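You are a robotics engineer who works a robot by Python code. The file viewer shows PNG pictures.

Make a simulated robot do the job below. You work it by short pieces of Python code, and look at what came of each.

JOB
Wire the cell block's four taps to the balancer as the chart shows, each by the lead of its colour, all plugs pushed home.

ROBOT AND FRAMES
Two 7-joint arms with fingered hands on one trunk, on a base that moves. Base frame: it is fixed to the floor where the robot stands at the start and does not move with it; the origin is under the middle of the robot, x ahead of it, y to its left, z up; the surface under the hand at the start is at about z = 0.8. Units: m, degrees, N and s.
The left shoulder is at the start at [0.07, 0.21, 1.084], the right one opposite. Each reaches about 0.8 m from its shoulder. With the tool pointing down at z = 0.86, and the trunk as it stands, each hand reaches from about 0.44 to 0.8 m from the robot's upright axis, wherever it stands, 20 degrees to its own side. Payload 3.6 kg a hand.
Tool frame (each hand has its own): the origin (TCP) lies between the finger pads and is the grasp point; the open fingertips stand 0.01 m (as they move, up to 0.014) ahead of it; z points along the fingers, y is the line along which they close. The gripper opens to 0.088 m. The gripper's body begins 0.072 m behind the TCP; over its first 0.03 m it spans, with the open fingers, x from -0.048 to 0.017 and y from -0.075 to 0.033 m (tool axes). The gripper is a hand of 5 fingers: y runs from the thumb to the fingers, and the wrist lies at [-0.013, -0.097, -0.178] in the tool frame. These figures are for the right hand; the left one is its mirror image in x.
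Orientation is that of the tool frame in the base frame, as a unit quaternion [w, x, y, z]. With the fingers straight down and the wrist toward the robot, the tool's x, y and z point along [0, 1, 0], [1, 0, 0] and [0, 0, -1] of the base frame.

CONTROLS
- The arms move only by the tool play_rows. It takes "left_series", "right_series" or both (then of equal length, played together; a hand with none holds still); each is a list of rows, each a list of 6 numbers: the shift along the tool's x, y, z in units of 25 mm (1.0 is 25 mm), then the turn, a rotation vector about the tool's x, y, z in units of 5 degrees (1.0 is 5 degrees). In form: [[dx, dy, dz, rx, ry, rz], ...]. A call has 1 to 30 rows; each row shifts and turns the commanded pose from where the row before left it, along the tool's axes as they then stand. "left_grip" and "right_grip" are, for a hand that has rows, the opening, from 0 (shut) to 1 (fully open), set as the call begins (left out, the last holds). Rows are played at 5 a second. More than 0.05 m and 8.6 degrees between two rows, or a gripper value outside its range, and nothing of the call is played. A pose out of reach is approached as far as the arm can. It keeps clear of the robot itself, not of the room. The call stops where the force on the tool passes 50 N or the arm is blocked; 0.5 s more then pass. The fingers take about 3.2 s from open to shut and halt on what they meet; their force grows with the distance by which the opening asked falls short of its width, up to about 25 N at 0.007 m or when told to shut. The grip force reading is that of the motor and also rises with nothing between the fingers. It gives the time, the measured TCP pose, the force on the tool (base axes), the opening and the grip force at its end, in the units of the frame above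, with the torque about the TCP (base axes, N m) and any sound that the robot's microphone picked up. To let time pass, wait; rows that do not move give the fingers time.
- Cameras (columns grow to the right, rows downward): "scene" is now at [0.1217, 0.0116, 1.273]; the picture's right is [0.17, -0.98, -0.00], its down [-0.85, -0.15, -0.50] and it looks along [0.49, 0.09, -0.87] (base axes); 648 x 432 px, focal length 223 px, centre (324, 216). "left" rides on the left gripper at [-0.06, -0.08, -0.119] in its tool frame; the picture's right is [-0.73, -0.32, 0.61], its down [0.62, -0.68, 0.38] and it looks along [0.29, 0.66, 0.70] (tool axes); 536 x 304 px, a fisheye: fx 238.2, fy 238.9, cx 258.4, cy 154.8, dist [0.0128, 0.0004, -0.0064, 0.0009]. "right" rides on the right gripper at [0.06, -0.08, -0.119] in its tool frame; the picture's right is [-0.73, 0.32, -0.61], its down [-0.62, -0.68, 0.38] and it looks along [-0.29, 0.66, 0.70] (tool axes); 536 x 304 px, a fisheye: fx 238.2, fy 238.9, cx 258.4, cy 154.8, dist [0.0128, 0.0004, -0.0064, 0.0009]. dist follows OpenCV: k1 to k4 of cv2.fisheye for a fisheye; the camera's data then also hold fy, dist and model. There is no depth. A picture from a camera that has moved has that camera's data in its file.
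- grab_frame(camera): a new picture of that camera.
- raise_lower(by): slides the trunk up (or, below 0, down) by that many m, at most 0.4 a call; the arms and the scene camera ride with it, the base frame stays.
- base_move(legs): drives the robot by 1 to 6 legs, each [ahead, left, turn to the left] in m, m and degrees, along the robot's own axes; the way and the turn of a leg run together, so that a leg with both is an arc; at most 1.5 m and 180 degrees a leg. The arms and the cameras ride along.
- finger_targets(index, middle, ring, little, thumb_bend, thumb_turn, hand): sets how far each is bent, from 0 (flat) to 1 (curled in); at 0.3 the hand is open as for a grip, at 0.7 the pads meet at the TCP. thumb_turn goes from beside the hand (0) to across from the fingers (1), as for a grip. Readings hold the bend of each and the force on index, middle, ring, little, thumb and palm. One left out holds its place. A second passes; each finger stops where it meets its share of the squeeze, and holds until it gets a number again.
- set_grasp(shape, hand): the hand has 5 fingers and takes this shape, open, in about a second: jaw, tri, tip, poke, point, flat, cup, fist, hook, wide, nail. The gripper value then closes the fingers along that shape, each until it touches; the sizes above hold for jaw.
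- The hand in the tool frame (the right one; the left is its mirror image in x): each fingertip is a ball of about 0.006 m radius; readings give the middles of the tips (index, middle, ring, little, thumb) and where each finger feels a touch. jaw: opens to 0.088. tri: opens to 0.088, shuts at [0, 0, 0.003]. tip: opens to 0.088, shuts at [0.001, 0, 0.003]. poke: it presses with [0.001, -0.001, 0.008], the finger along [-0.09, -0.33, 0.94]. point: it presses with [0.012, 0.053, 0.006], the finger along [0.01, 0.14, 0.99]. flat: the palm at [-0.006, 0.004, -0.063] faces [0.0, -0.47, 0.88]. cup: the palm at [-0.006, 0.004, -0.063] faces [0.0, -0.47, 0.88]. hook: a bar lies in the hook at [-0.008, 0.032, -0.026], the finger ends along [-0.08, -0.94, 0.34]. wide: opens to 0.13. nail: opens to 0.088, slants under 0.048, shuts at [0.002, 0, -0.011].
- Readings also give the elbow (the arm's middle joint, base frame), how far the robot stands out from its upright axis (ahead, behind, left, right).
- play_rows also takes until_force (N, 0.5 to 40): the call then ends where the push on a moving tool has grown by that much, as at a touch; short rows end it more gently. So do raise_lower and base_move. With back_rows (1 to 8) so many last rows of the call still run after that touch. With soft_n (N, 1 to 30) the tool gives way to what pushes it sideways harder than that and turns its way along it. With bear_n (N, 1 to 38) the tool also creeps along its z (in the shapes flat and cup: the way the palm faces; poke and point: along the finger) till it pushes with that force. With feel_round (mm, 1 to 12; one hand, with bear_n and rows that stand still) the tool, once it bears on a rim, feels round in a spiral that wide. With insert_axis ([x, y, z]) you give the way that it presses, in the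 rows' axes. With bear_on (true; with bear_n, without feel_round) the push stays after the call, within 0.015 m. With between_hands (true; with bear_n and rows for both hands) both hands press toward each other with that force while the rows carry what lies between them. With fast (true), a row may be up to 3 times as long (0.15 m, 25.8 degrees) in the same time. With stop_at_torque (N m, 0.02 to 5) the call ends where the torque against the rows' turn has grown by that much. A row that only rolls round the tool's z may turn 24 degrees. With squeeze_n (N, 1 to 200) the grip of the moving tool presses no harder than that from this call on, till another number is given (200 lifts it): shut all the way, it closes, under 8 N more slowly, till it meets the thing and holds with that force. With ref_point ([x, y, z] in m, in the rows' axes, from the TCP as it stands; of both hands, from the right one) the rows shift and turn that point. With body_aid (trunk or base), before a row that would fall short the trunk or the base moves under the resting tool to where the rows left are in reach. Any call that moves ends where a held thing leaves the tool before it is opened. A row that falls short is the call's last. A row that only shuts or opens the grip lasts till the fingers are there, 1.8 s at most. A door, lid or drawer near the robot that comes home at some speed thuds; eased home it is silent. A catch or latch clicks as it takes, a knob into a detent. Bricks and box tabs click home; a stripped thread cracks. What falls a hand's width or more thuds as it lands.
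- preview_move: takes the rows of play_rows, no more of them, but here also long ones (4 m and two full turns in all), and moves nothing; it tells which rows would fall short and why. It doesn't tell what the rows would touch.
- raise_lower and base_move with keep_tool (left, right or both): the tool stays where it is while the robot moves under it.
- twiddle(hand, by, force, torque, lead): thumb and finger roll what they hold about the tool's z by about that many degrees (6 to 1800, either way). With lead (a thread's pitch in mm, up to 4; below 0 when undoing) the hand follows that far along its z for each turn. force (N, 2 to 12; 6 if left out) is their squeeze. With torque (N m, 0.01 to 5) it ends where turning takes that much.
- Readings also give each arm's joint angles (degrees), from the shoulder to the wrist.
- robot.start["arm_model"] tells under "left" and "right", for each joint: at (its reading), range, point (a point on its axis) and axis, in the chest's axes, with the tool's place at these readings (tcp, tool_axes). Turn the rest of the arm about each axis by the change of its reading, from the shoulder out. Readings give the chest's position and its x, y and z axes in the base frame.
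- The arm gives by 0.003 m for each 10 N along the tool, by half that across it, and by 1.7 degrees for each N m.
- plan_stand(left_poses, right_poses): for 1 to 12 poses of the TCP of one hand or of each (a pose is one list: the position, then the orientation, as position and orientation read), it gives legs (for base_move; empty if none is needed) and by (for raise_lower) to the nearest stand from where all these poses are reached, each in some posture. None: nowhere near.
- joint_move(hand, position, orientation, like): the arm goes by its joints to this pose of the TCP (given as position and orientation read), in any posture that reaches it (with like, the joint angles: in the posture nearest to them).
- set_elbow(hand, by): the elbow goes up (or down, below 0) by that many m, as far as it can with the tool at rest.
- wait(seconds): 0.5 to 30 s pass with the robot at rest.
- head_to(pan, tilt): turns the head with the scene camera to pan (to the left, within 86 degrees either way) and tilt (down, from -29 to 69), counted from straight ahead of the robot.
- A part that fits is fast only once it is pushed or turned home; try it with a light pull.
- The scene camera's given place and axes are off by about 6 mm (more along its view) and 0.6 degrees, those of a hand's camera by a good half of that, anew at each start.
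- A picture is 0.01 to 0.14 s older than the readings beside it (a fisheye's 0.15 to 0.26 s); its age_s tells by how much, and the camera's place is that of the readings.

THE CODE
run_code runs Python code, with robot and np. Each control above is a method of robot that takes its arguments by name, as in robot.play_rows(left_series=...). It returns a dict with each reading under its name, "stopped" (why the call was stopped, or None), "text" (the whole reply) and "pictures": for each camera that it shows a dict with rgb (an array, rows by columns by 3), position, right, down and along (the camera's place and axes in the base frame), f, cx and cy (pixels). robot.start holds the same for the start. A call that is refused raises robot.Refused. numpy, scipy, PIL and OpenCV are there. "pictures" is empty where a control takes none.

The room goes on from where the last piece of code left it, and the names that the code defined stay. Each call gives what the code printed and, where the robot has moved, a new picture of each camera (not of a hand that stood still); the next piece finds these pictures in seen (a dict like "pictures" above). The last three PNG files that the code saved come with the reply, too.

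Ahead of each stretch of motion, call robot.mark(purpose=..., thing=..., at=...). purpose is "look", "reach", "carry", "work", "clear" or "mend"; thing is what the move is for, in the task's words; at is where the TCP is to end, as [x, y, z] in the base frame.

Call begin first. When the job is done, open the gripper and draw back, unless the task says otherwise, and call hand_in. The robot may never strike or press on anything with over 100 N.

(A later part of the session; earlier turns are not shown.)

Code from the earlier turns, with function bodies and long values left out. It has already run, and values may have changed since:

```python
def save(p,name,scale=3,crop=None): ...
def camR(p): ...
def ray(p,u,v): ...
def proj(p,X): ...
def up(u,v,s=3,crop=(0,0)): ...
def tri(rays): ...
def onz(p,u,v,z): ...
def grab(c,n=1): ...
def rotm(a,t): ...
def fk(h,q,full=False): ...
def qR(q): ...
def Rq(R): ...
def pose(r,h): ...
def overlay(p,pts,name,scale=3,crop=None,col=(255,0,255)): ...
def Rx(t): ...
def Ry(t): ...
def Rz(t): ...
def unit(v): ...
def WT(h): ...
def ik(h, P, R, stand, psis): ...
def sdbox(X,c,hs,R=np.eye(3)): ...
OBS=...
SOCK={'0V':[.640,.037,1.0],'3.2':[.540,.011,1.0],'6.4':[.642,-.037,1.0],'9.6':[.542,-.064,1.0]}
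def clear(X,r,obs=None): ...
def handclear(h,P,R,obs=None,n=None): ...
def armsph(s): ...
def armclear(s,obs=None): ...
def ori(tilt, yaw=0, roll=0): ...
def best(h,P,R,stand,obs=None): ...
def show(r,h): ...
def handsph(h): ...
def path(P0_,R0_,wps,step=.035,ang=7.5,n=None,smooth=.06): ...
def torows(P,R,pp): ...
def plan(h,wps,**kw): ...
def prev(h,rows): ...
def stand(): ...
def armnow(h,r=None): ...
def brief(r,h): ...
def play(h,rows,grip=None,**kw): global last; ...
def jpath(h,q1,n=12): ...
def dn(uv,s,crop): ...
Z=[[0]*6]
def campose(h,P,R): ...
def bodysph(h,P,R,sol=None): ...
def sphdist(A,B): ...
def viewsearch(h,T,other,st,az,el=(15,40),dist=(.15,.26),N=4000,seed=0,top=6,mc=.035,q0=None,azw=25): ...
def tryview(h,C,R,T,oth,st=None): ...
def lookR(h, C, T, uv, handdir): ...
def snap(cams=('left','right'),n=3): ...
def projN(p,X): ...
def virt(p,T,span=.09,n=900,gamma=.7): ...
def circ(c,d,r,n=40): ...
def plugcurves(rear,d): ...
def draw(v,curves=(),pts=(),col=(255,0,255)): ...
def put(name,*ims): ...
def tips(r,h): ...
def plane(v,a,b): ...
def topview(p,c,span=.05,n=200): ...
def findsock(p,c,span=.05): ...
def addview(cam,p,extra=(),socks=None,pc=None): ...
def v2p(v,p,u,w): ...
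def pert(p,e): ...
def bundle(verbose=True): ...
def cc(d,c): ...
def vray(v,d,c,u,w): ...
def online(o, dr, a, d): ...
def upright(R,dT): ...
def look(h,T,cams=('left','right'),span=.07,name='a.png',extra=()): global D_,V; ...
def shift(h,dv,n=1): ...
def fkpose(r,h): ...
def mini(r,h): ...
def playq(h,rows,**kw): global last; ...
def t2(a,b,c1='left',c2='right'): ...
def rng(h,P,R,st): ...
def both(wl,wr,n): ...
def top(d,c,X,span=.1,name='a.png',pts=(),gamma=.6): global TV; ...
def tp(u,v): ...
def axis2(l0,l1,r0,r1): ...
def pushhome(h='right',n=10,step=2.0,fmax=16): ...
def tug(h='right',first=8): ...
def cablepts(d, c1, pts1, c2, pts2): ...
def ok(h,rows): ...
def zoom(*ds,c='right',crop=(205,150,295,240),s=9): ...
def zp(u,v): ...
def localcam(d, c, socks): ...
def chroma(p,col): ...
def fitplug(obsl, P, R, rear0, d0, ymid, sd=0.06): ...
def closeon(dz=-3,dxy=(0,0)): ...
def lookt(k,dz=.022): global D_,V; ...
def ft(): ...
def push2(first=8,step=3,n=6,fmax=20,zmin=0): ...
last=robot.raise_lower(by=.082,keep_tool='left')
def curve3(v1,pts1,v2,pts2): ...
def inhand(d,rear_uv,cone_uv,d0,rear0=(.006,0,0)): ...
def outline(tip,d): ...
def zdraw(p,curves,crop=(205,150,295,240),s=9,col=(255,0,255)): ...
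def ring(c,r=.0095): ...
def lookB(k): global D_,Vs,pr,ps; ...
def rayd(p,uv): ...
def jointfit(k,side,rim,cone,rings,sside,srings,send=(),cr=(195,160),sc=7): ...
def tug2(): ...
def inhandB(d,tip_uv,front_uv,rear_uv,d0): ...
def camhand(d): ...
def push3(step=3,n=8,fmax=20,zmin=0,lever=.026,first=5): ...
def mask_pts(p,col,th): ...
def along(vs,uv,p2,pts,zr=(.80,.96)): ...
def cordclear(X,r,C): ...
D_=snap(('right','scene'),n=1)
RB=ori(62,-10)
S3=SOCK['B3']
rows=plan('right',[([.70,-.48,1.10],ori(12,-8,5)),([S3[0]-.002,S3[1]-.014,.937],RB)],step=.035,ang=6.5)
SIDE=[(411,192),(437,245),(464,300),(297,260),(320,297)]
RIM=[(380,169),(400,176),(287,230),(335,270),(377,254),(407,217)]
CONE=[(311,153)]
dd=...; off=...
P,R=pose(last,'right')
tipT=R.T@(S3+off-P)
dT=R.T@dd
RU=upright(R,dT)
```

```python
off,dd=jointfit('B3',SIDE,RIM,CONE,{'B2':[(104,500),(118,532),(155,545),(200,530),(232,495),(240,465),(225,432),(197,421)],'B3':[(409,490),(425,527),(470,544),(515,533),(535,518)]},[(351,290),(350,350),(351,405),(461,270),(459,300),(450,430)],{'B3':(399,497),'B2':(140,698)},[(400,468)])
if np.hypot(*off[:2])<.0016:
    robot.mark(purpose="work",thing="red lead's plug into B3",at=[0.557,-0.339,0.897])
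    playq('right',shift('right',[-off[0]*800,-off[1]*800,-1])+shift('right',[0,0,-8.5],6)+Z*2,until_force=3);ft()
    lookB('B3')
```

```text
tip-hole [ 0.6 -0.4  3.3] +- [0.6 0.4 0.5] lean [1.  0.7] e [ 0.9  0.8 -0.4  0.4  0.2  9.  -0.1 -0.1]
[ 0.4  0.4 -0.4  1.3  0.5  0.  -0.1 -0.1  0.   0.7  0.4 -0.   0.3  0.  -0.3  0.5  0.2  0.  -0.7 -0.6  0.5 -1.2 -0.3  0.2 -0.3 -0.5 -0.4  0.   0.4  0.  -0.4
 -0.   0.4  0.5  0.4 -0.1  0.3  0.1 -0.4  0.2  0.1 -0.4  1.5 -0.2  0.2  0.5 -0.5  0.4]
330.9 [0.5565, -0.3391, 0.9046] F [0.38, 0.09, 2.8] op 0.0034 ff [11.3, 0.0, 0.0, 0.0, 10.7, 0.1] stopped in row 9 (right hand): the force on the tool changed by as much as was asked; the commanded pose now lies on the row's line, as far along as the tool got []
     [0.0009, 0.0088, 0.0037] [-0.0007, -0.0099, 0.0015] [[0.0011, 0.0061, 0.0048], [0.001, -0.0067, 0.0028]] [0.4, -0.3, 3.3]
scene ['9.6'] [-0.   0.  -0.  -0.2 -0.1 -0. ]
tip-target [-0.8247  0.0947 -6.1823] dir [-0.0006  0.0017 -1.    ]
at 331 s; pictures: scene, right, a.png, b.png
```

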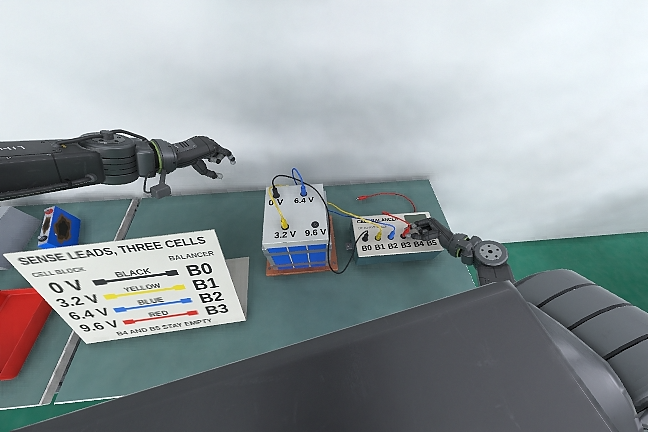

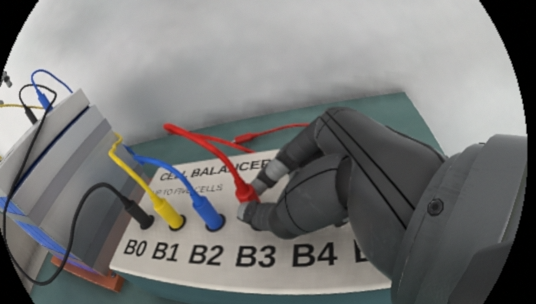

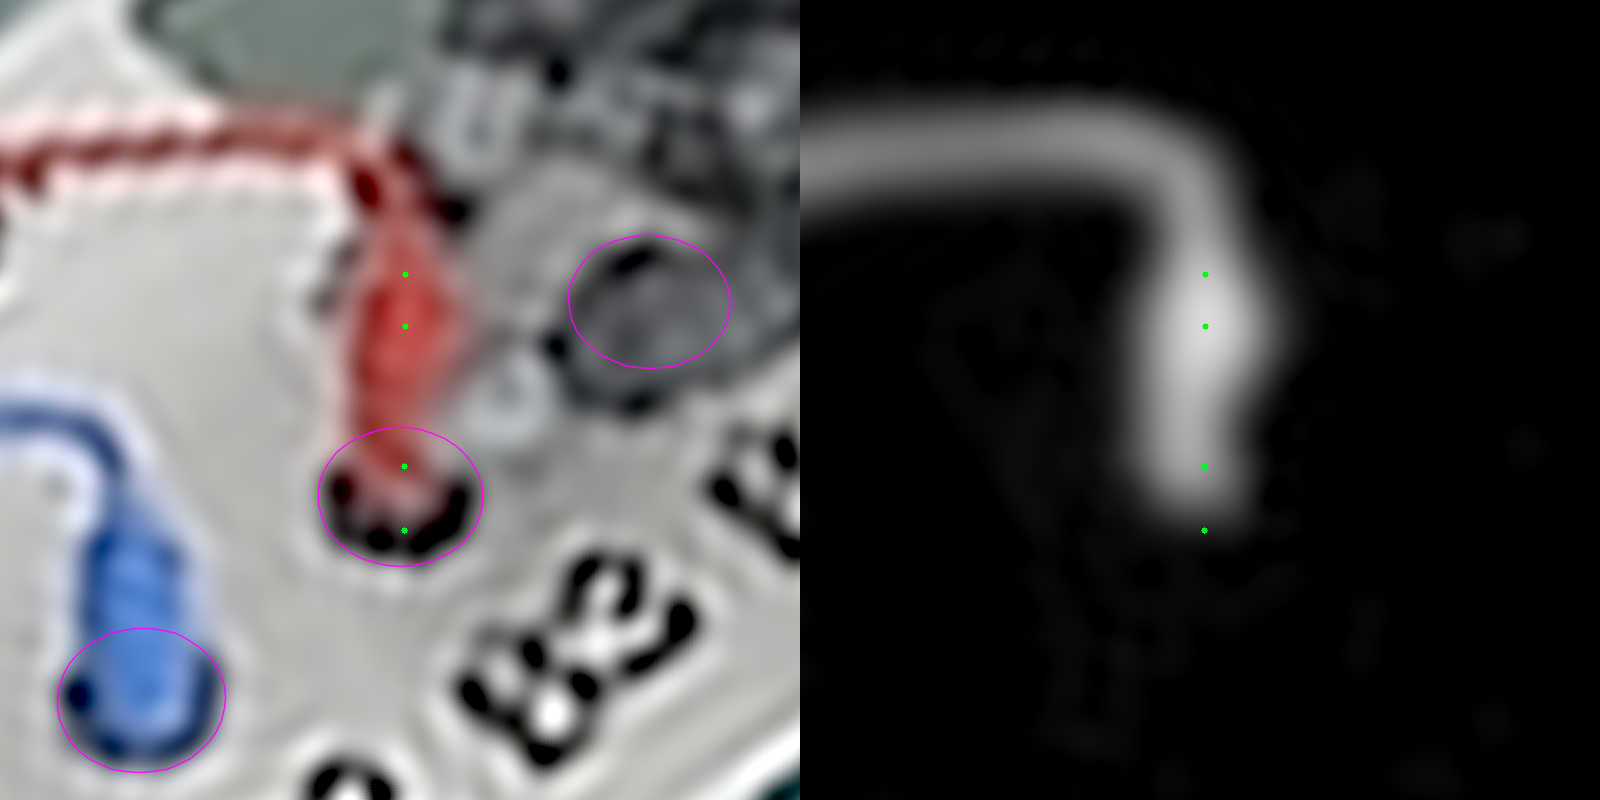

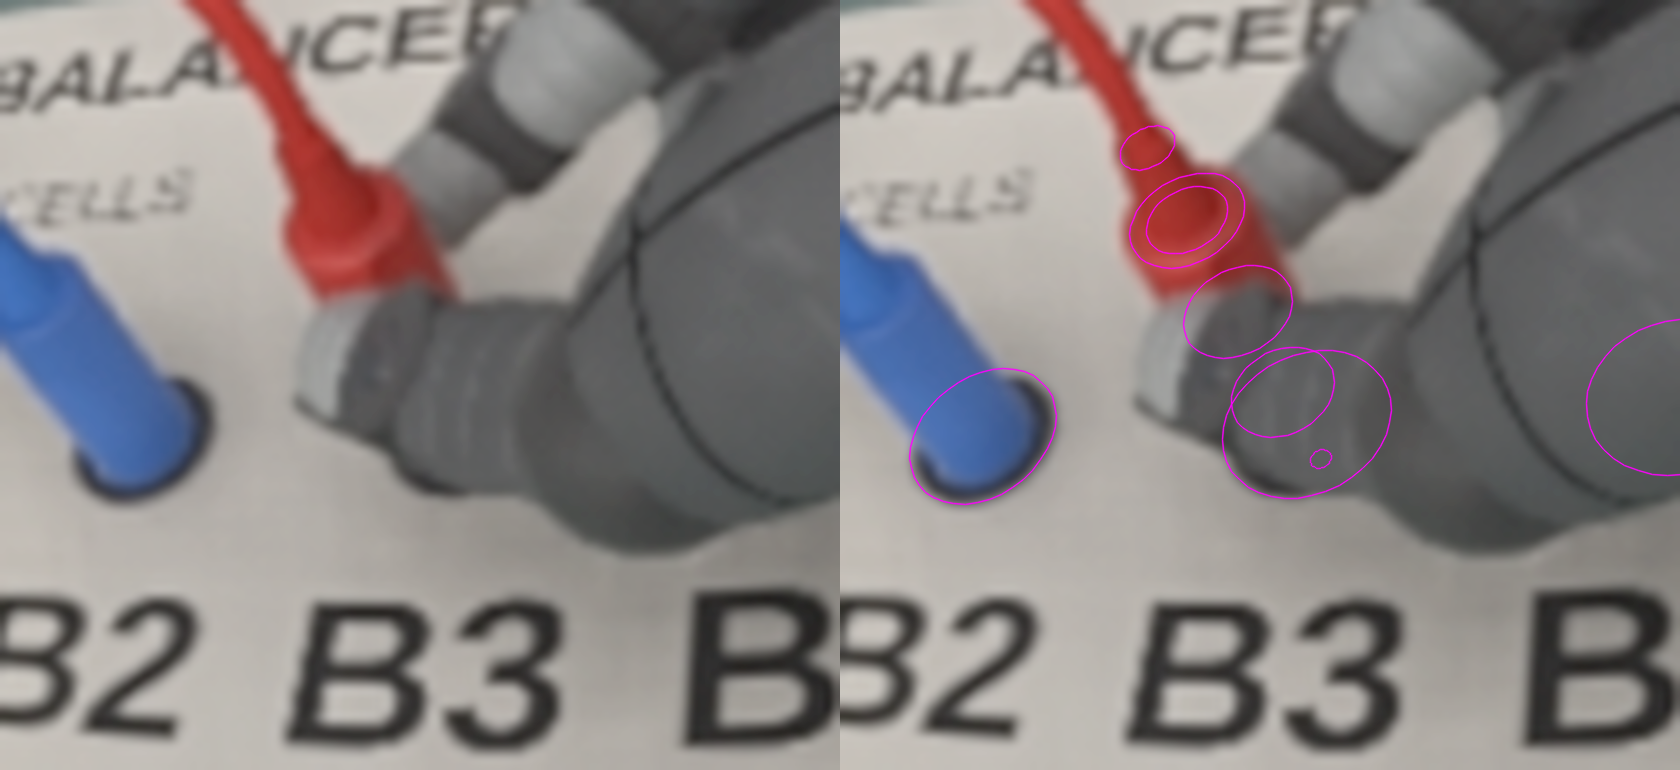

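```python
playq('right',shift('right',[0,.5,-1])+Z*3,right_grip=0,squeeze_n=200);ft()
sn=push3(zmin=.892,first=3) if not last['stopped'] and last['right_finger forces'][4]>11 else False
print(sn)
```

```text
332.3 [0.5564, -0.3391, 0.9045] F [0.48, -0.24, 2.1] op 0.0024 ff [15.8, 0.0, 0.0, 0.1, 15.6, 0.0] None []
     [0.0006, 0.0091, 0.0037] [-0.0001, -0.0089, 0.0024] [[0.0012, 0.006, 0.0039], [0.0011, -0.0049, 0.0027]] [0.7, 0.8, 2.0]
333.4 [0.558, -0.3399, 0.9001] F [0.8, 0.0, 2.1] op 0.0025 ff [22.3, 0.0, 0.1, 0.0, 21.7, 0.1] None []
     [0.0014, 0.0076, 0.0041] [-0.0001, -0.0089, 0.0024] [[0.0001, 0.0057, 0.0053], [0.0008, -0.0069, 0.0042]] [0.8, 0.0, 2.1]
334.1 [0.5576, -0.3412, 0.8999] F [0.7, -0.9, 5.9] op 0.0021 ff [22.9, 0.0, 0.0, 0.0, 21.8, 0.0] None []
     [0.0014, 0.0076, 0.0041] [0.0011, -0.0072, 0.0022] [[0.0011, 0.0066, 0.0047], [0.0032, -0.0051, 0.0033]] [0.7, -0.9, 5.9]
334.7 [0.5563, -0.3407, 0.8975] F [0.8, -2.3, 10.3] op 0.0024 ff [23.4, 0.0, 0.0, 0.1, 22.0, 0.0] None []
     [0.0014, 0.0076, 0.0041] [0.0018, -0.009, 0.0025] [[0.0015, 0.0057, 0.0045], [0.0029, -0.0053, 0.0041]] [0.8, -2.3, 10.3]
335.4 [0.5582, -0.3432, 0.8947] F [0.4, -3.2, 13.7] op 0.0024 ff [23.3, 0.0, 0.0, 0.0, 22.1, 0.1] None []
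     [0.0014, 0.0076, 0.0041] [0.0034, -0.0077, 0.001] [[0.0008, 0.0065, 0.0054], [0.0028, -0.0047, 0.004]] [0.4, -3.2, 13.7]
336.1 [0.5577, -0.3411, 0.8931] F [1.4, -5.7, 11.6] op 0.0021 ff [24.3, 0.0, 0.0, 2.1, 21.1, 0.1] None ['heard: snap']
     [0.0014, 0.0076, 0.0041] [0.0022, -0.0082, 0.0023] [[0.002, 0.0064, 0.0047], [-0.0421, 0.0074, -0.0353], [0.0029, -0.0044, 0.0039]] [1.4, -5.7, 11.6]
True
at 336 s; pictures: scene, right
```

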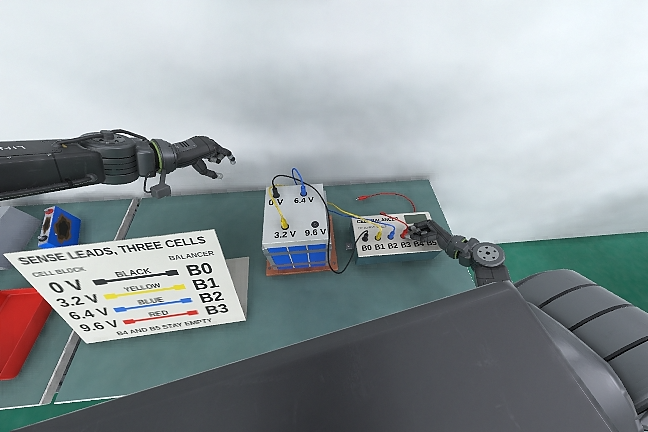

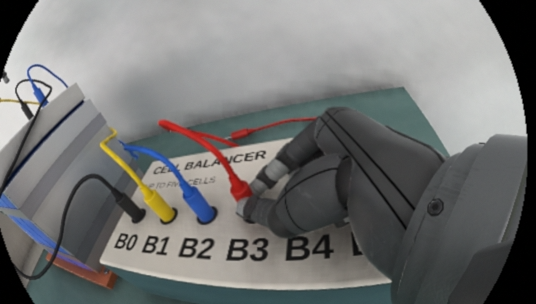

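```python
playq('right',shift('right',[.3,0,8],3)+Z*2,squeeze_n=12);ft()
for i in range(3):
    F=np.array(last.get('right_mean force',last['right_contact_force']))
    if F[2]<-1.5 or last['stopped']:break
    playq('right',shift('right',[0,0,np.clip((F[2]+2.6)/1.6,1,4)])+Z*2);ft()
D_=snap(('right','scene'));top(D_,'right',[.73,-.28,.8057],span=.25,name='a.png');top(D_,'scene',[.73,-.28,.8057],span=.25,name='b.png')
```

```text
337.5 [0.5558, -0.3446, 0.8954] F [1.22, -9.58, -2.63] op 0.0 ff [9.6, 0.1, 0.0, 0.0, 5.2, 0.0] None []
     [0.0012, 0.004, 0.0041] [-0.0044, -0.0032, 0.0009] [[0.0024, 0.0024, 0.0053], [-0.0011, -0.0032, 0.0062]] [0.9, -9.9, -1.5]
at 338 s; pictures: scene, a.png, b.png
```

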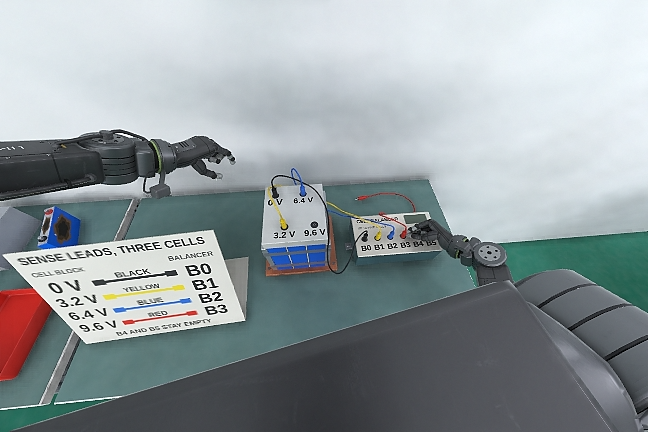

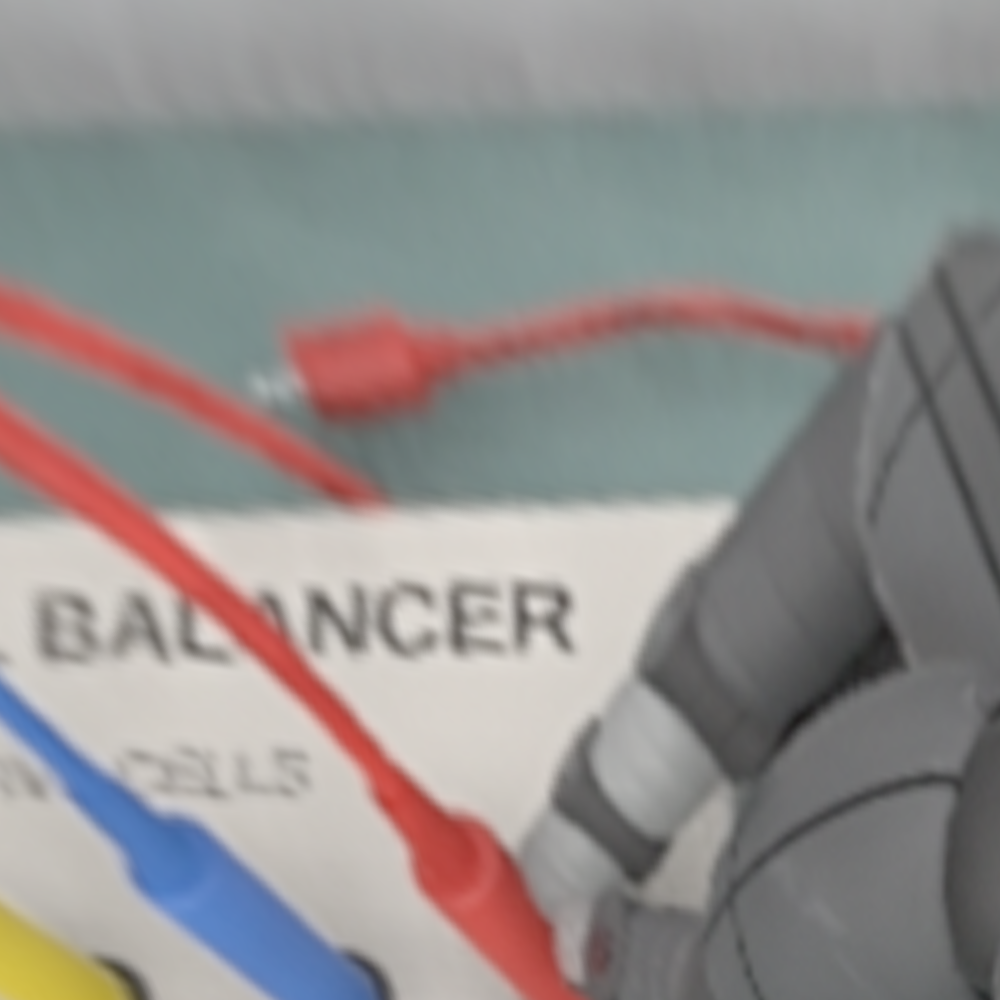

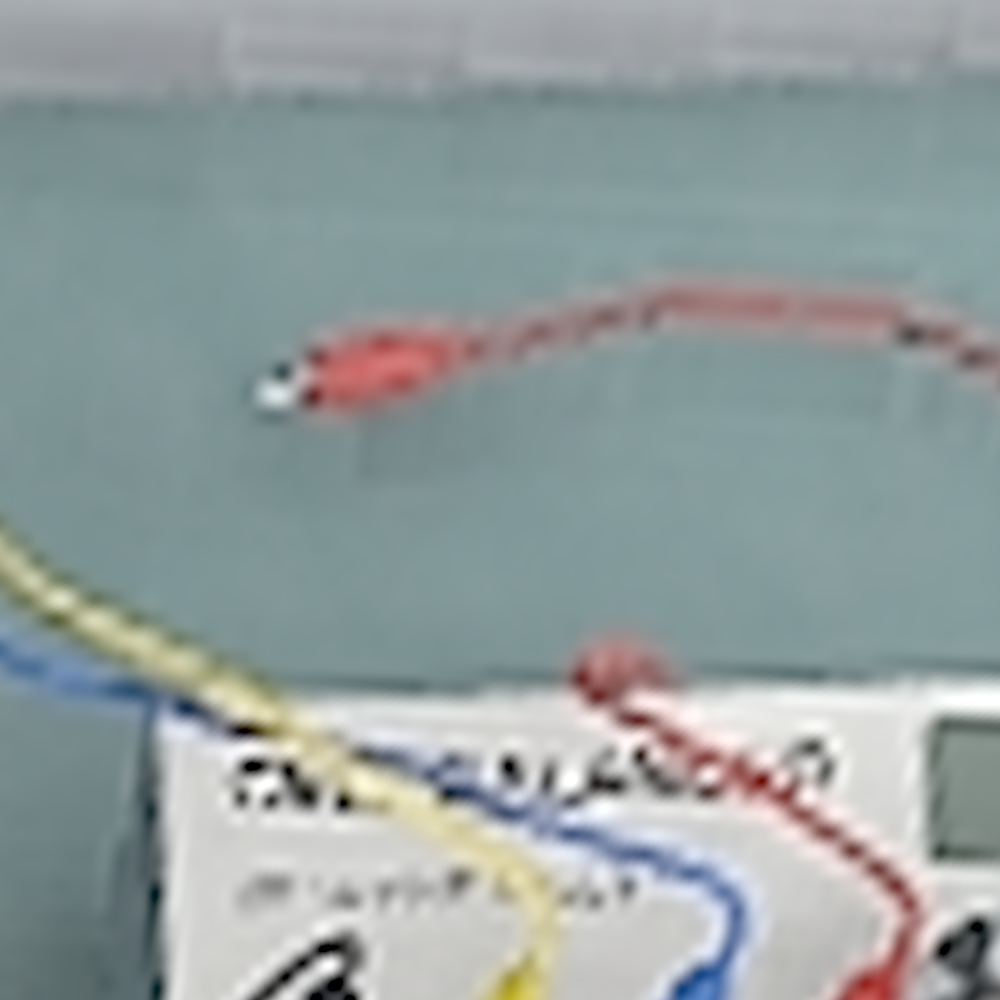

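```python
OBS['p3']=(SOCK['B3']+[0,0,.03],np.array([.008,.008,.035]),np.eye(3))
G=np.array([.7632,-.249,.8057]);Rp=ori(36,10.5,-3);Pp=G-Rp@np.array([0,0,.0035])
for s in ik('right',Pp,Rp,stand(),range(-90,10,15)):
    if s['q'][4]>0:print(s['psi'],s['q'].round(),s['E'],armclear(s))
robot.mark(purpose="clear",thing="red lead's plug in B3",at=[0.555,-0.37,0.92])
playq('right',shift('right',[-1,-9,0])+shift('right',[-3,-22,24],3),right_grip=.23)
D_=snap(('right',));put('b.png',virt(cc(D_,'right'),SOCK['B2']+[0,.02,.015],span=.17,n=1000)['rgb'])
rows=plan('right',[([.60,-.375,1.01],ori(48,-5)),([.75,-.275,.97],ori(38,8,-2)),(Pp+[-.004,0,.075],Rp)])
if ok('right',rows):
    robot.mark(purpose="reach",thing="red lead's free plug",at=[float(x) for x in Pp])
    play('right',rows+Z*2);print(last['right_elbow'])
    D_=snap(('right','scene'));top(D_,'right',G,span=.1,pts=[t+camhand(D_)[0]-pose(last,'right')[0] for t in tips(last,'right')]+[G])
```

```text
-90 [ 26.  18.   8.  48.  60. -57. -24.] [ 0.4213 -0.341   1.0419] (-0.005, 'p3', 5)
-75 [ 26.  24.  -5.  48.  72. -52. -20.] [ 0.4217 -0.3644  1.0497] (0.006, 'p3', 5)
-60 [ 27.  30. -20.  48.  84. -46. -19.] [ 0.426  -0.3853  1.062 ] (0.02, 'p3', 5)
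-45 [ 31.  35. -35.  48.  98. -39. -19.] [ 0.434  -0.4024  1.0778] (0.031, 'bal', 1)
-30 [ 36.  40. -52.  48. 114. -33. -22.] [ 0.4452 -0.4144  1.0962] (0.03, 'bal', 1)
-15 [ 43.  42. -71.  48. 134. -28. -29.] [ 0.4586 -0.4206  1.1158] (0.028, 'bal', 1)
0 [ 51.  43. -90.  48. 158. -25. -40.] [ 0.4736 -0.4206  1.1354] (0.025, 'bal', 1)
338.8 [0.5526, -0.3705, 0.9199] F [0.5, -0.2, -0.7] op 0.017 ff [0.0, 0.0, 0.0, 0.0, 0.0, 0.1] None []
rows 12 hand clearance (0.047, 'p3', 15)
t 341.8 right P [ 0.7599 -0.251   0.8832] F [0.2, -0.8, -0.1] open 0.017 grip 0.0 ff [0.0, 0.0, 0.0, 0.0, 0.1, 0.1] q [20.4, 32.4, -8.1, 69.7, 69.8, -56.1, -1.4] chest [0.1436, -0.0786, 1.2911] arm (0.055, 'p3', 5) stopped None
   > left_mean force: [-0.54, 0.44, 0.35]
   > right_mean force: [0.48, 0.46, -0.61]
   > right joints allow a turn about the tool's z of: [110.0, -40.0]
[0.3998, -0.4036, 1.0585]
at 342 s; pictures: scene, right, b.png, a.png
```

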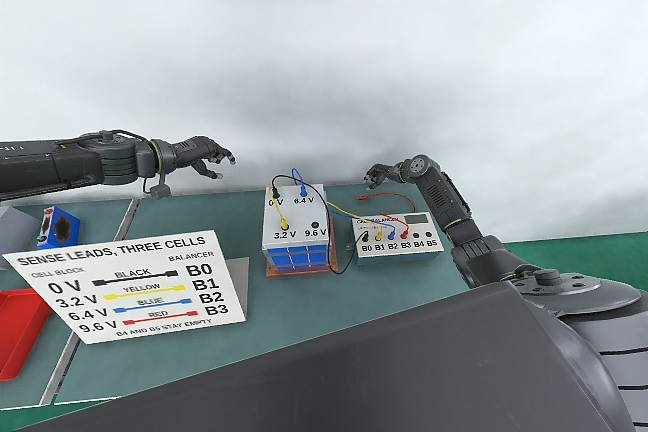

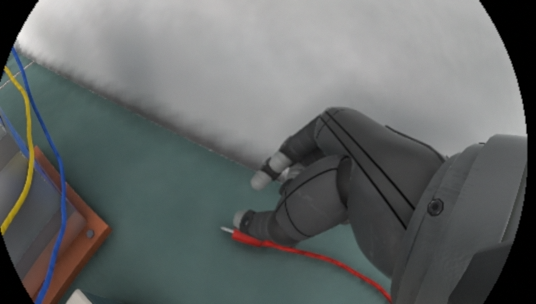

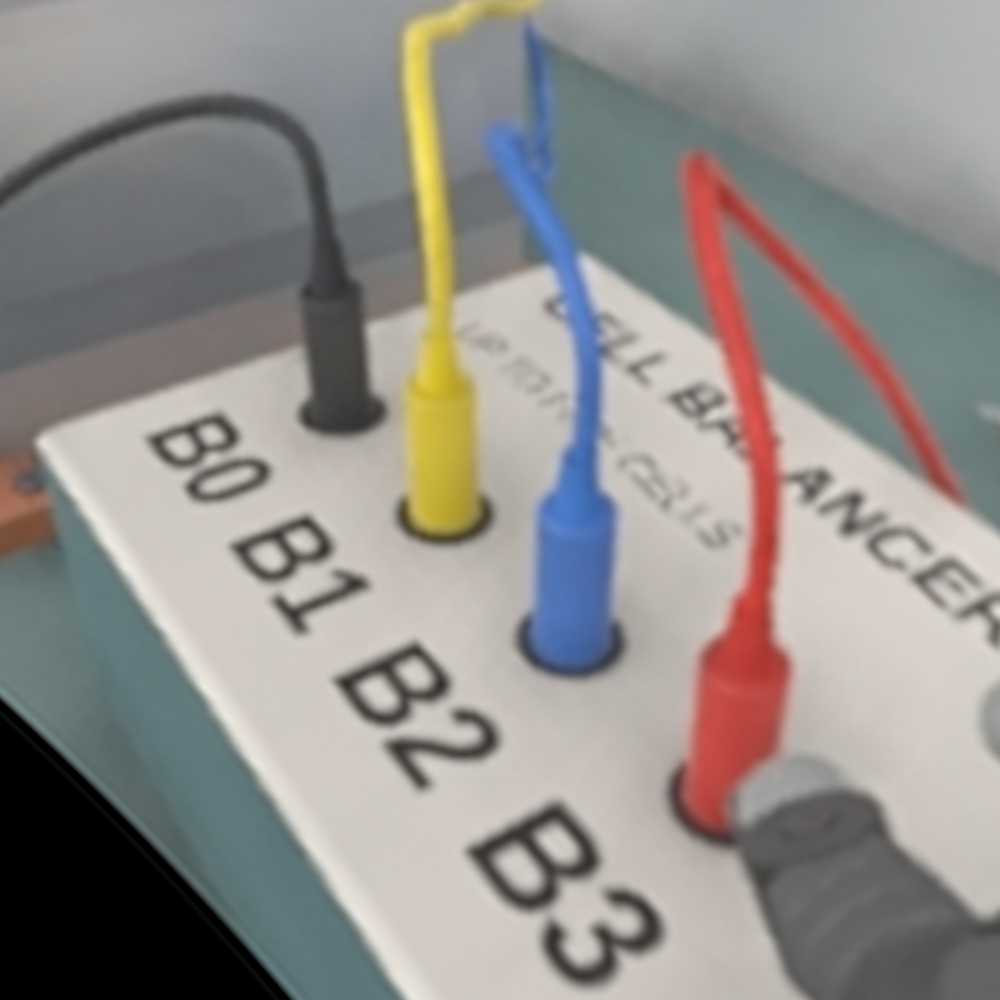

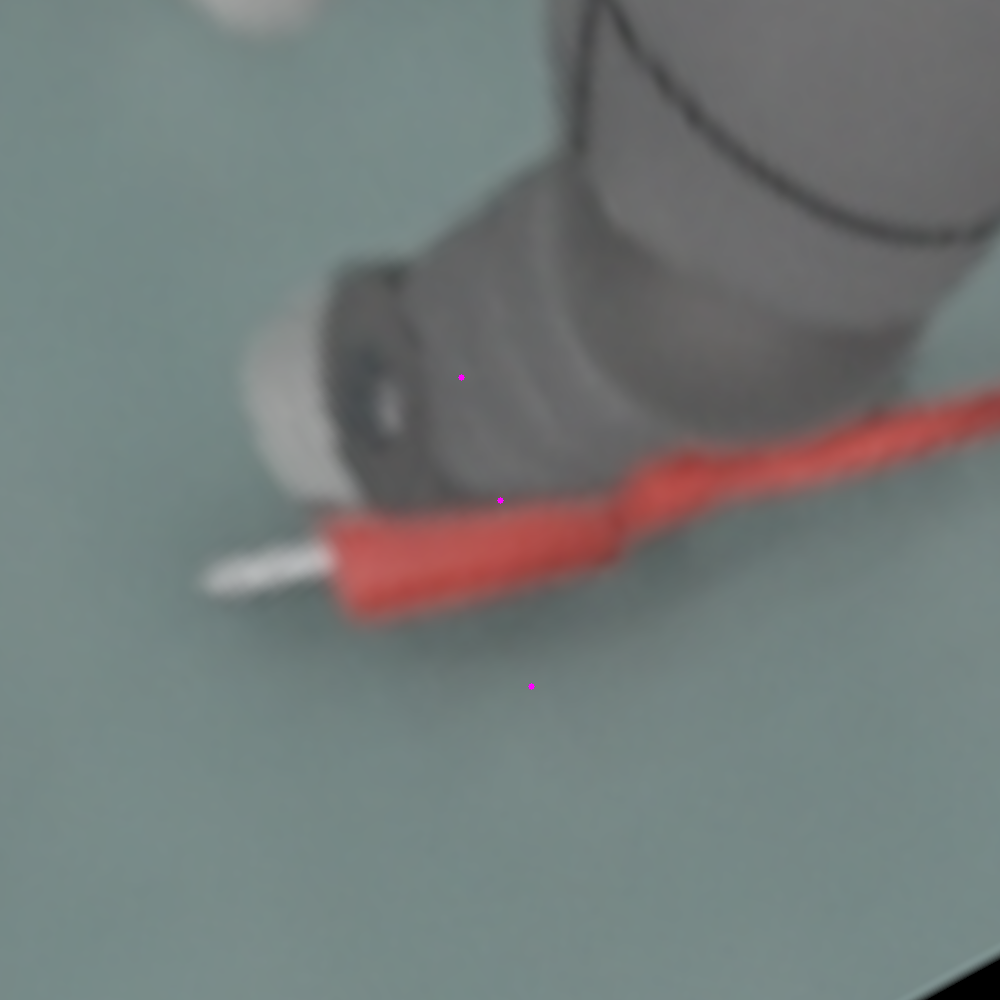

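```python
P,R=pose(last,'right');mid=np.mean(tips(last,'right'),0);mt=R.T@(mid-P);Rp=ori(36,12,-3)
Gc=np.array([mid[0]+.0010,mid[1]-.0019,.8057+.010])
playq('right',plan('right',[(Gc-Rp@mt,Rp)],n=4),right_grip=.26);print(armclear(armnow('right',last)))
playq('right',shift('right',[0,0,-11],4)+Z,until_force=2.5);ft();print(tips(last,'right'),last['right_moment'],armclear(armnow('right',last)))
D_=snap(('right',));top(D_,'right',G,span=.1,pts=[t+camhand(D_)[0]-pose(last,'right')[0] for t in tips(last,'right')])
```

```text
rows 4 hand clearance (0.02, 'table', 18)
343.0 [0.7608, -0.2529, 0.8189] F [-0.8, -0.7, -0.5] op 0.0197 ff [0.0, 0.1, 0.0, 0.0, 0.1, 0.1] None []
(0.017, 'p3', 5)
344.6 [0.7628, -0.2521, 0.811] F [0.0, 0.5, 1.2] op 0.0209 ff [1.1, 0.0, 0.1, 0.0, 0.0, 0.0] stopped in row 5 (right hand): the force on the tool changed by as much as was asked; the commanded pose now lies on the row's line, as far along as the tool got []
     [0.0001, 0.0166, 0.003] [-0.0001, -0.0182, 0.0028] [[-0.0056, 0.0173, 0.0091]] [0.0, 0.5, 1.2]
[array([ 0.7785, -0.2469,  0.8077]), array([ 0.7446, -0.2543,  0.8097])] [0.04, -0.04, 0.0] (0.013, 'p3', 5)
at 345 s; pictures: scene, right, a.png
```

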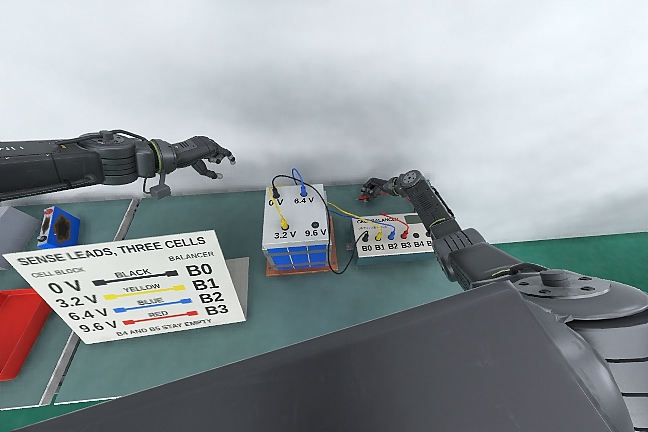

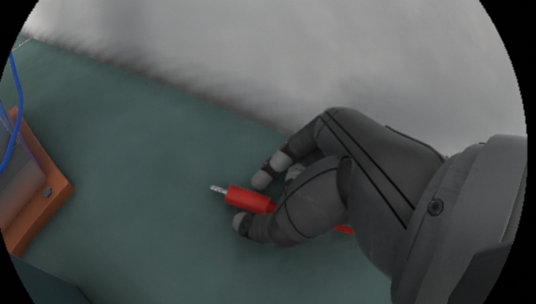

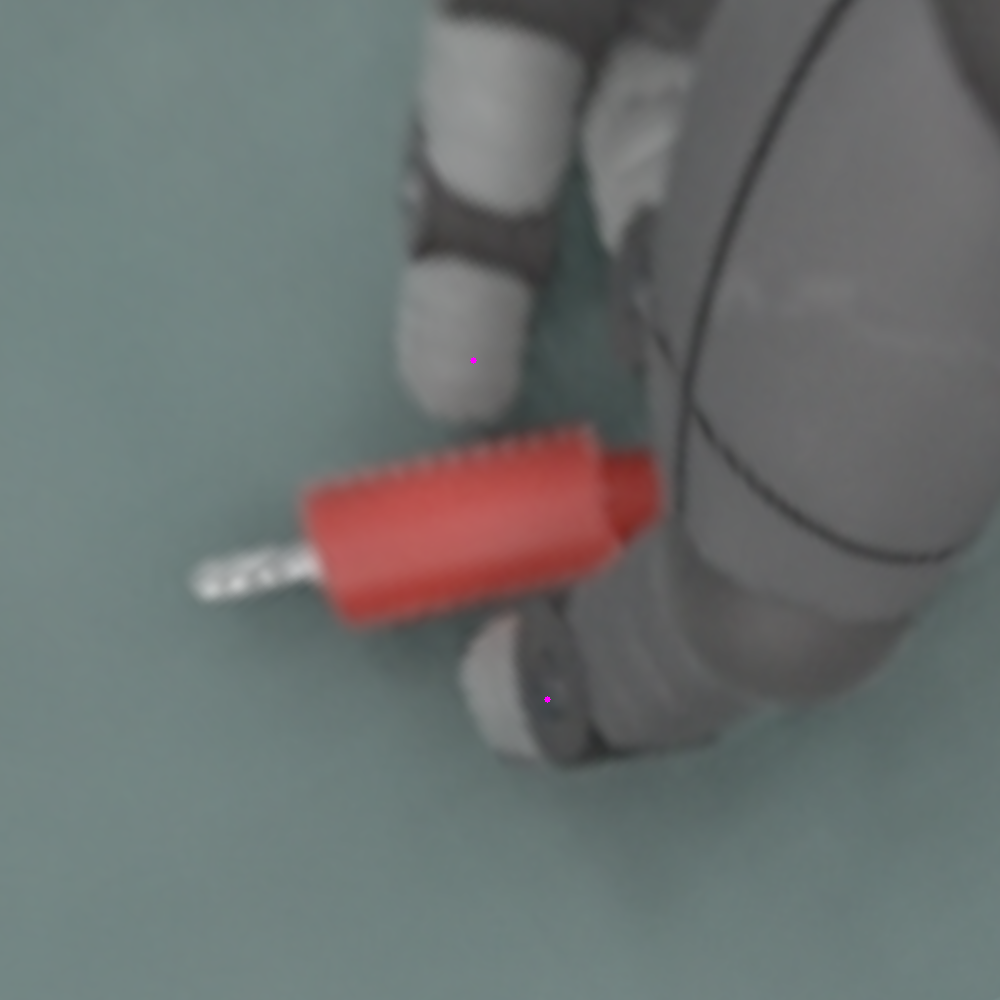

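```python
playq('right',shift('right',[0,0,-3.2],2)+Z*3,right_grip=0,squeeze_n=200);ft();print(tips(last,'right'),last['right_moment'])
d0=snap(('right',))
robot.mark(purpose="carry",thing="red lead's free plug to the 9.6 V tap",at=[0.538,-0.069,1.043])
playq('right',Z+shift('right',[0,0,24],3)+Z*2,squeeze_n=10);ft()
D_=snap(('right',));put('a.png',*zoom(d0,D_))
```

```text
346.1 [0.7636, -0.2538, 0.8108] F [2.82, 0.12, 6.7] op 0.0025 ff [28.7, 0.1, 0.0, 0.0, 25.4, 0.0] None []
     [0.0007, 0.0099, 0.0042] [0.0021, -0.0086, 0.0026] [[0.0008, 0.0077, 0.0051], [0.0001, -0.0048, 0.003]] [2.2, 0.0, 8.6]
[array([ 0.7725, -0.2489,  0.8073]), array([ 0.7545, -0.2524,  0.8103])] [0.04, -0.09, -0.03]
347.5 [0.7627, -0.2522, 0.831] F [-0.27, 0.23, 0.04] op 0.0044 ff [5.3, 0.0, 0.0, 0.0, 5.4, 0.1] None []
     [0.0001, 0.01, 0.0043] [-0.0009, -0.0109, 0.0032] [[0.0002, 0.0056, 0.0051], [-0.0006, -0.007, 0.0036]] [-0.2, 0.0, 0.1]
at 348 s; pictures: scene, right, a.png
```

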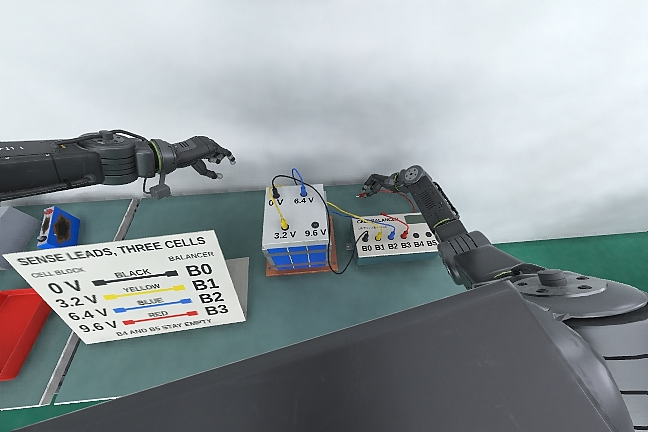

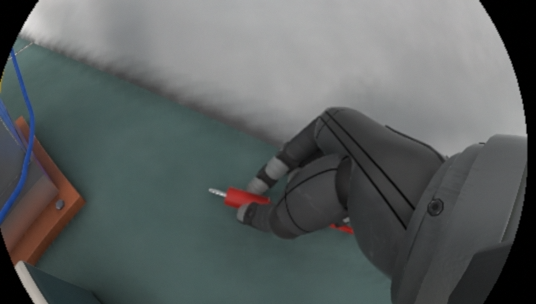

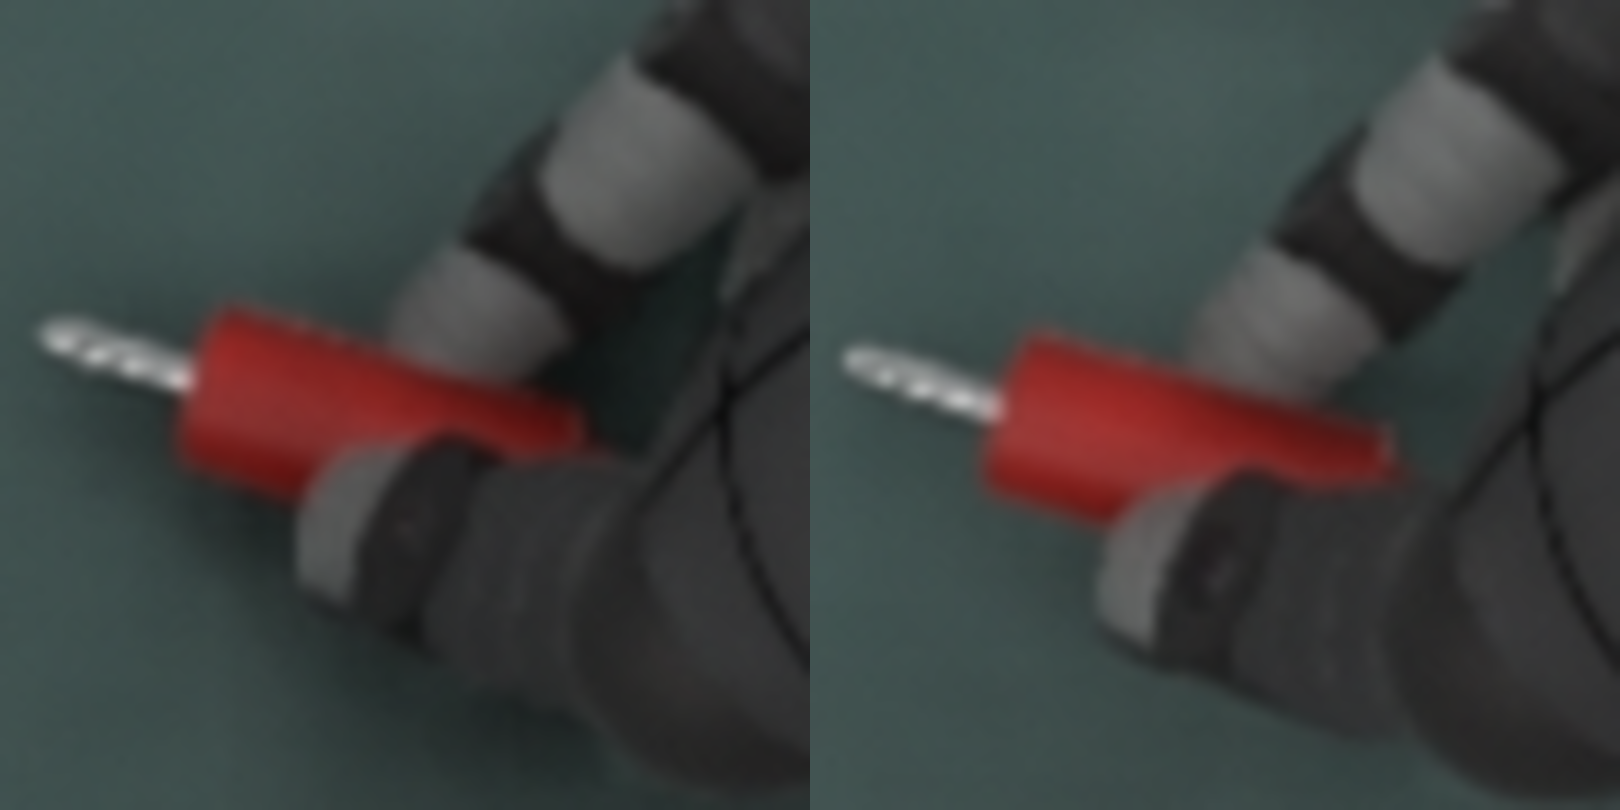

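```python
tipT,dT=inhandB(D_,(843,356),(1004,409),(1374,503),[.8,0,.6])
S9=SOCK['9.6'];st=stand()
for yw in(110,125,140,155):
    R_=ori(-57,yw);P_=S9+[0,0,.016];print(yw,handclear('right',P_,R_));rng('right',P_+[0,0,.03],R_,st)
R9=ori(-56,138);P9=S9+[-.003,-.008,.062]
wps=[([.75,-.29,1.02],ori(20,18)),([.69,-.24,1.12],ori(-25,72)),([.59,-.14,1.115],ori(-52,128)),(P9,R9)]
rows=plan('right',wps,ang=7.8);prev('right',rows)
P,R=pose(last,'right')
for p in path(P,R,wps,ang=7.8)[12::3]:
    print(p[0],[(s['psi'],int(s['q'][3]),int(s['mg'])) for s in ik('right',*p,st,(-30,-15,0)) if s['q'][5]<0])
```

```text
rear [-0.0085 -0.0004 -0.0026] d [ 0.7959 -0.0611  0.6024] a 52.9 res [-0.1 -1.  -0.5 -0.1  0.6  0.6 -0.9 -0.6  0.4]
pinch from rear 10.3 ahead of pinch line -0.2
110 (0.019, 'block', 15)
     []
     []
125 (0.019, 'block', 15)
     [(-75, -79, 1, 134), (-60, -66, 4, 150), (-45, -54, 4, 156), (-30, -41, 4, 158), (-15, -29, 4, 157), (0, -19, 4, 152), (15, -15, 4, 146), (30, -21, 0, 148), (45, -32, 4, 152)]
     [(-75, 79, 1, 134), (-60, 66, 4, 150), (-45, 54, 4, 156), (-30, 41, 4, 158), (-15, 29, 4, 157), (0, 19, 4, 152), (30, 21, 0, 148), (45, 32, 4, 152)]
140 (0.019, 'block', 15)
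     [(-60, -75, 5, 130), (-45, -61, 12, 139), (-30, -47, 12, 152), (-15, -33, 12, 151), (0, -19, 12, 149), (15, -8, 12, 142), (30, -11, 0, 160), (45, -24, 7, 162)]
     [(-60, 75, 5, 130), (-45, 61, 12, 139), (-30, 47, 12, 152), (-15, 33, 12, 151), (0, 19, 12, 149), (15, 8, 12, 142), (30, 11, 0, 160), (45, 24, 7, 162)]
155 (0.019, 'block', 15)
     [(-45, -72, 8, 122), (-30, -59, 21, 146), (-15, -46, 22, 145), (0, -35, 22, 142), (15, -28, 7, 141), (45, -32, 6, 154)]
     [(-45, 72, 8, 122), (-30, 59, 21, 146), (-15, 46, 22, 145), (0, 35, 22, 142), (15, 28, 22, 141), (30, 26, 3, 146), (45, 32, 6, 154)]
rows 27 hand clearance (0.052, 'table', 18)
every row is in reach
right fingertips at the last pose, as now bent (base frame): [[0.53, -0.064, 1.067], [0.513, -0.101, 1.102], [0.516, -0.101, 1.117], [0.519, -0.1, 1.127], [0.546, -0.079, 1.068]]
[ 0.7054 -0.2529  1.0942] [(-30, 113, 12), (-15, 113, 24), (0, 113, 30)]
[ 0.6817 -0.2316  1.1184] [(-30, 122, 10), (-15, 122, 21), (0, 122, 21)]
[ 0.6457 -0.1957  1.1178] [(-30, 128, 15), (-15, 128, 15), (0, 128, 15)]
[ 0.6091 -0.159   1.1158] [(-30, 131, 12), (-15, 131, 12), (0, 131, 12)]
[ 0.5635 -0.1067  1.0915] [(-30, 133, 10), (-15, 133, 10), (0, 133, 10)]
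at 348 s; pictures: scene
```

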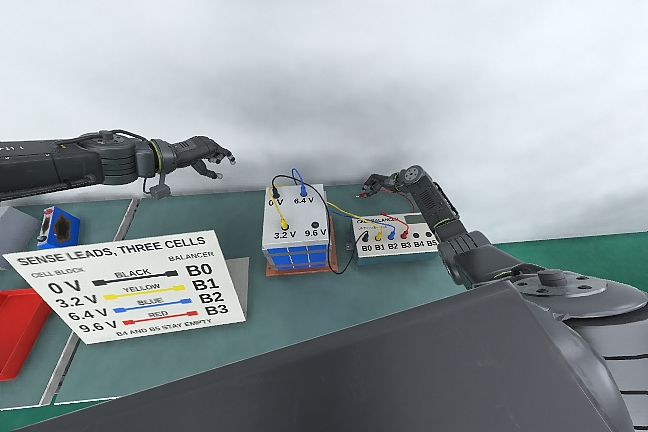

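```python
R9=ori(-57,143)
wps=[([.75,-.29,1.02],ori(20,18)),([.69,-.24,1.12],ori(-25,74)),([.59,-.14,1.115],ori(-52,132)),(P9,R9)]
rows=plan('right',wps,ang=7.9)
play('right',(rows+Z*3)[:30]);ft()
D_=snap(('left','right'));V={c:virt(cc(D_,c),S9+[0,0,.035],span=.12,n=800) for c in('left','right')};P,R=pose(last,'right')
put('a.png',*[draw(V[c],[np.array([S9,S9+[0,0,.055]])],[P+R@tipT]) for c in V])
```

```text
rows 27 hand clearance (0.052, 'table', 18)
t 353.6 right P [ 0.5357 -0.0739  1.0705] F [-0.1, 0.2, 0.1] open 0.0035 grip 4.2 ff [5.2, 0.1, 0.0, 0.0, 5.5, 0.0] q [13.2, 51.1, -25.3, 132.1, 92.8, -55.1, -108.0] chest [0.1407, -0.0797, 1.2911] arm (0.164, 'p3', 5) stopped None
   > left_mean force: [0.15, 0.07, 0.04]
   > right_mean force: [0.01, 0.01, -0.87]
   > right_touch: [[-0.0001, 0.0066, 0.005], -, -, -, [-0.0003, -0.0052, 0.0033]]
   > right joints allow a turn about the tool's z of: [120.0, -100.0]
     [0.0001, 0.01, 0.0043] [0.0003, -0.01, 0.0032] [[-0.0001, 0.0066, 0.005], [-0.0003, -0.0052, 0.0033]] [-0.1, 0.2, 0.1]
at 354 s; pictures: scene, right, a.png
```

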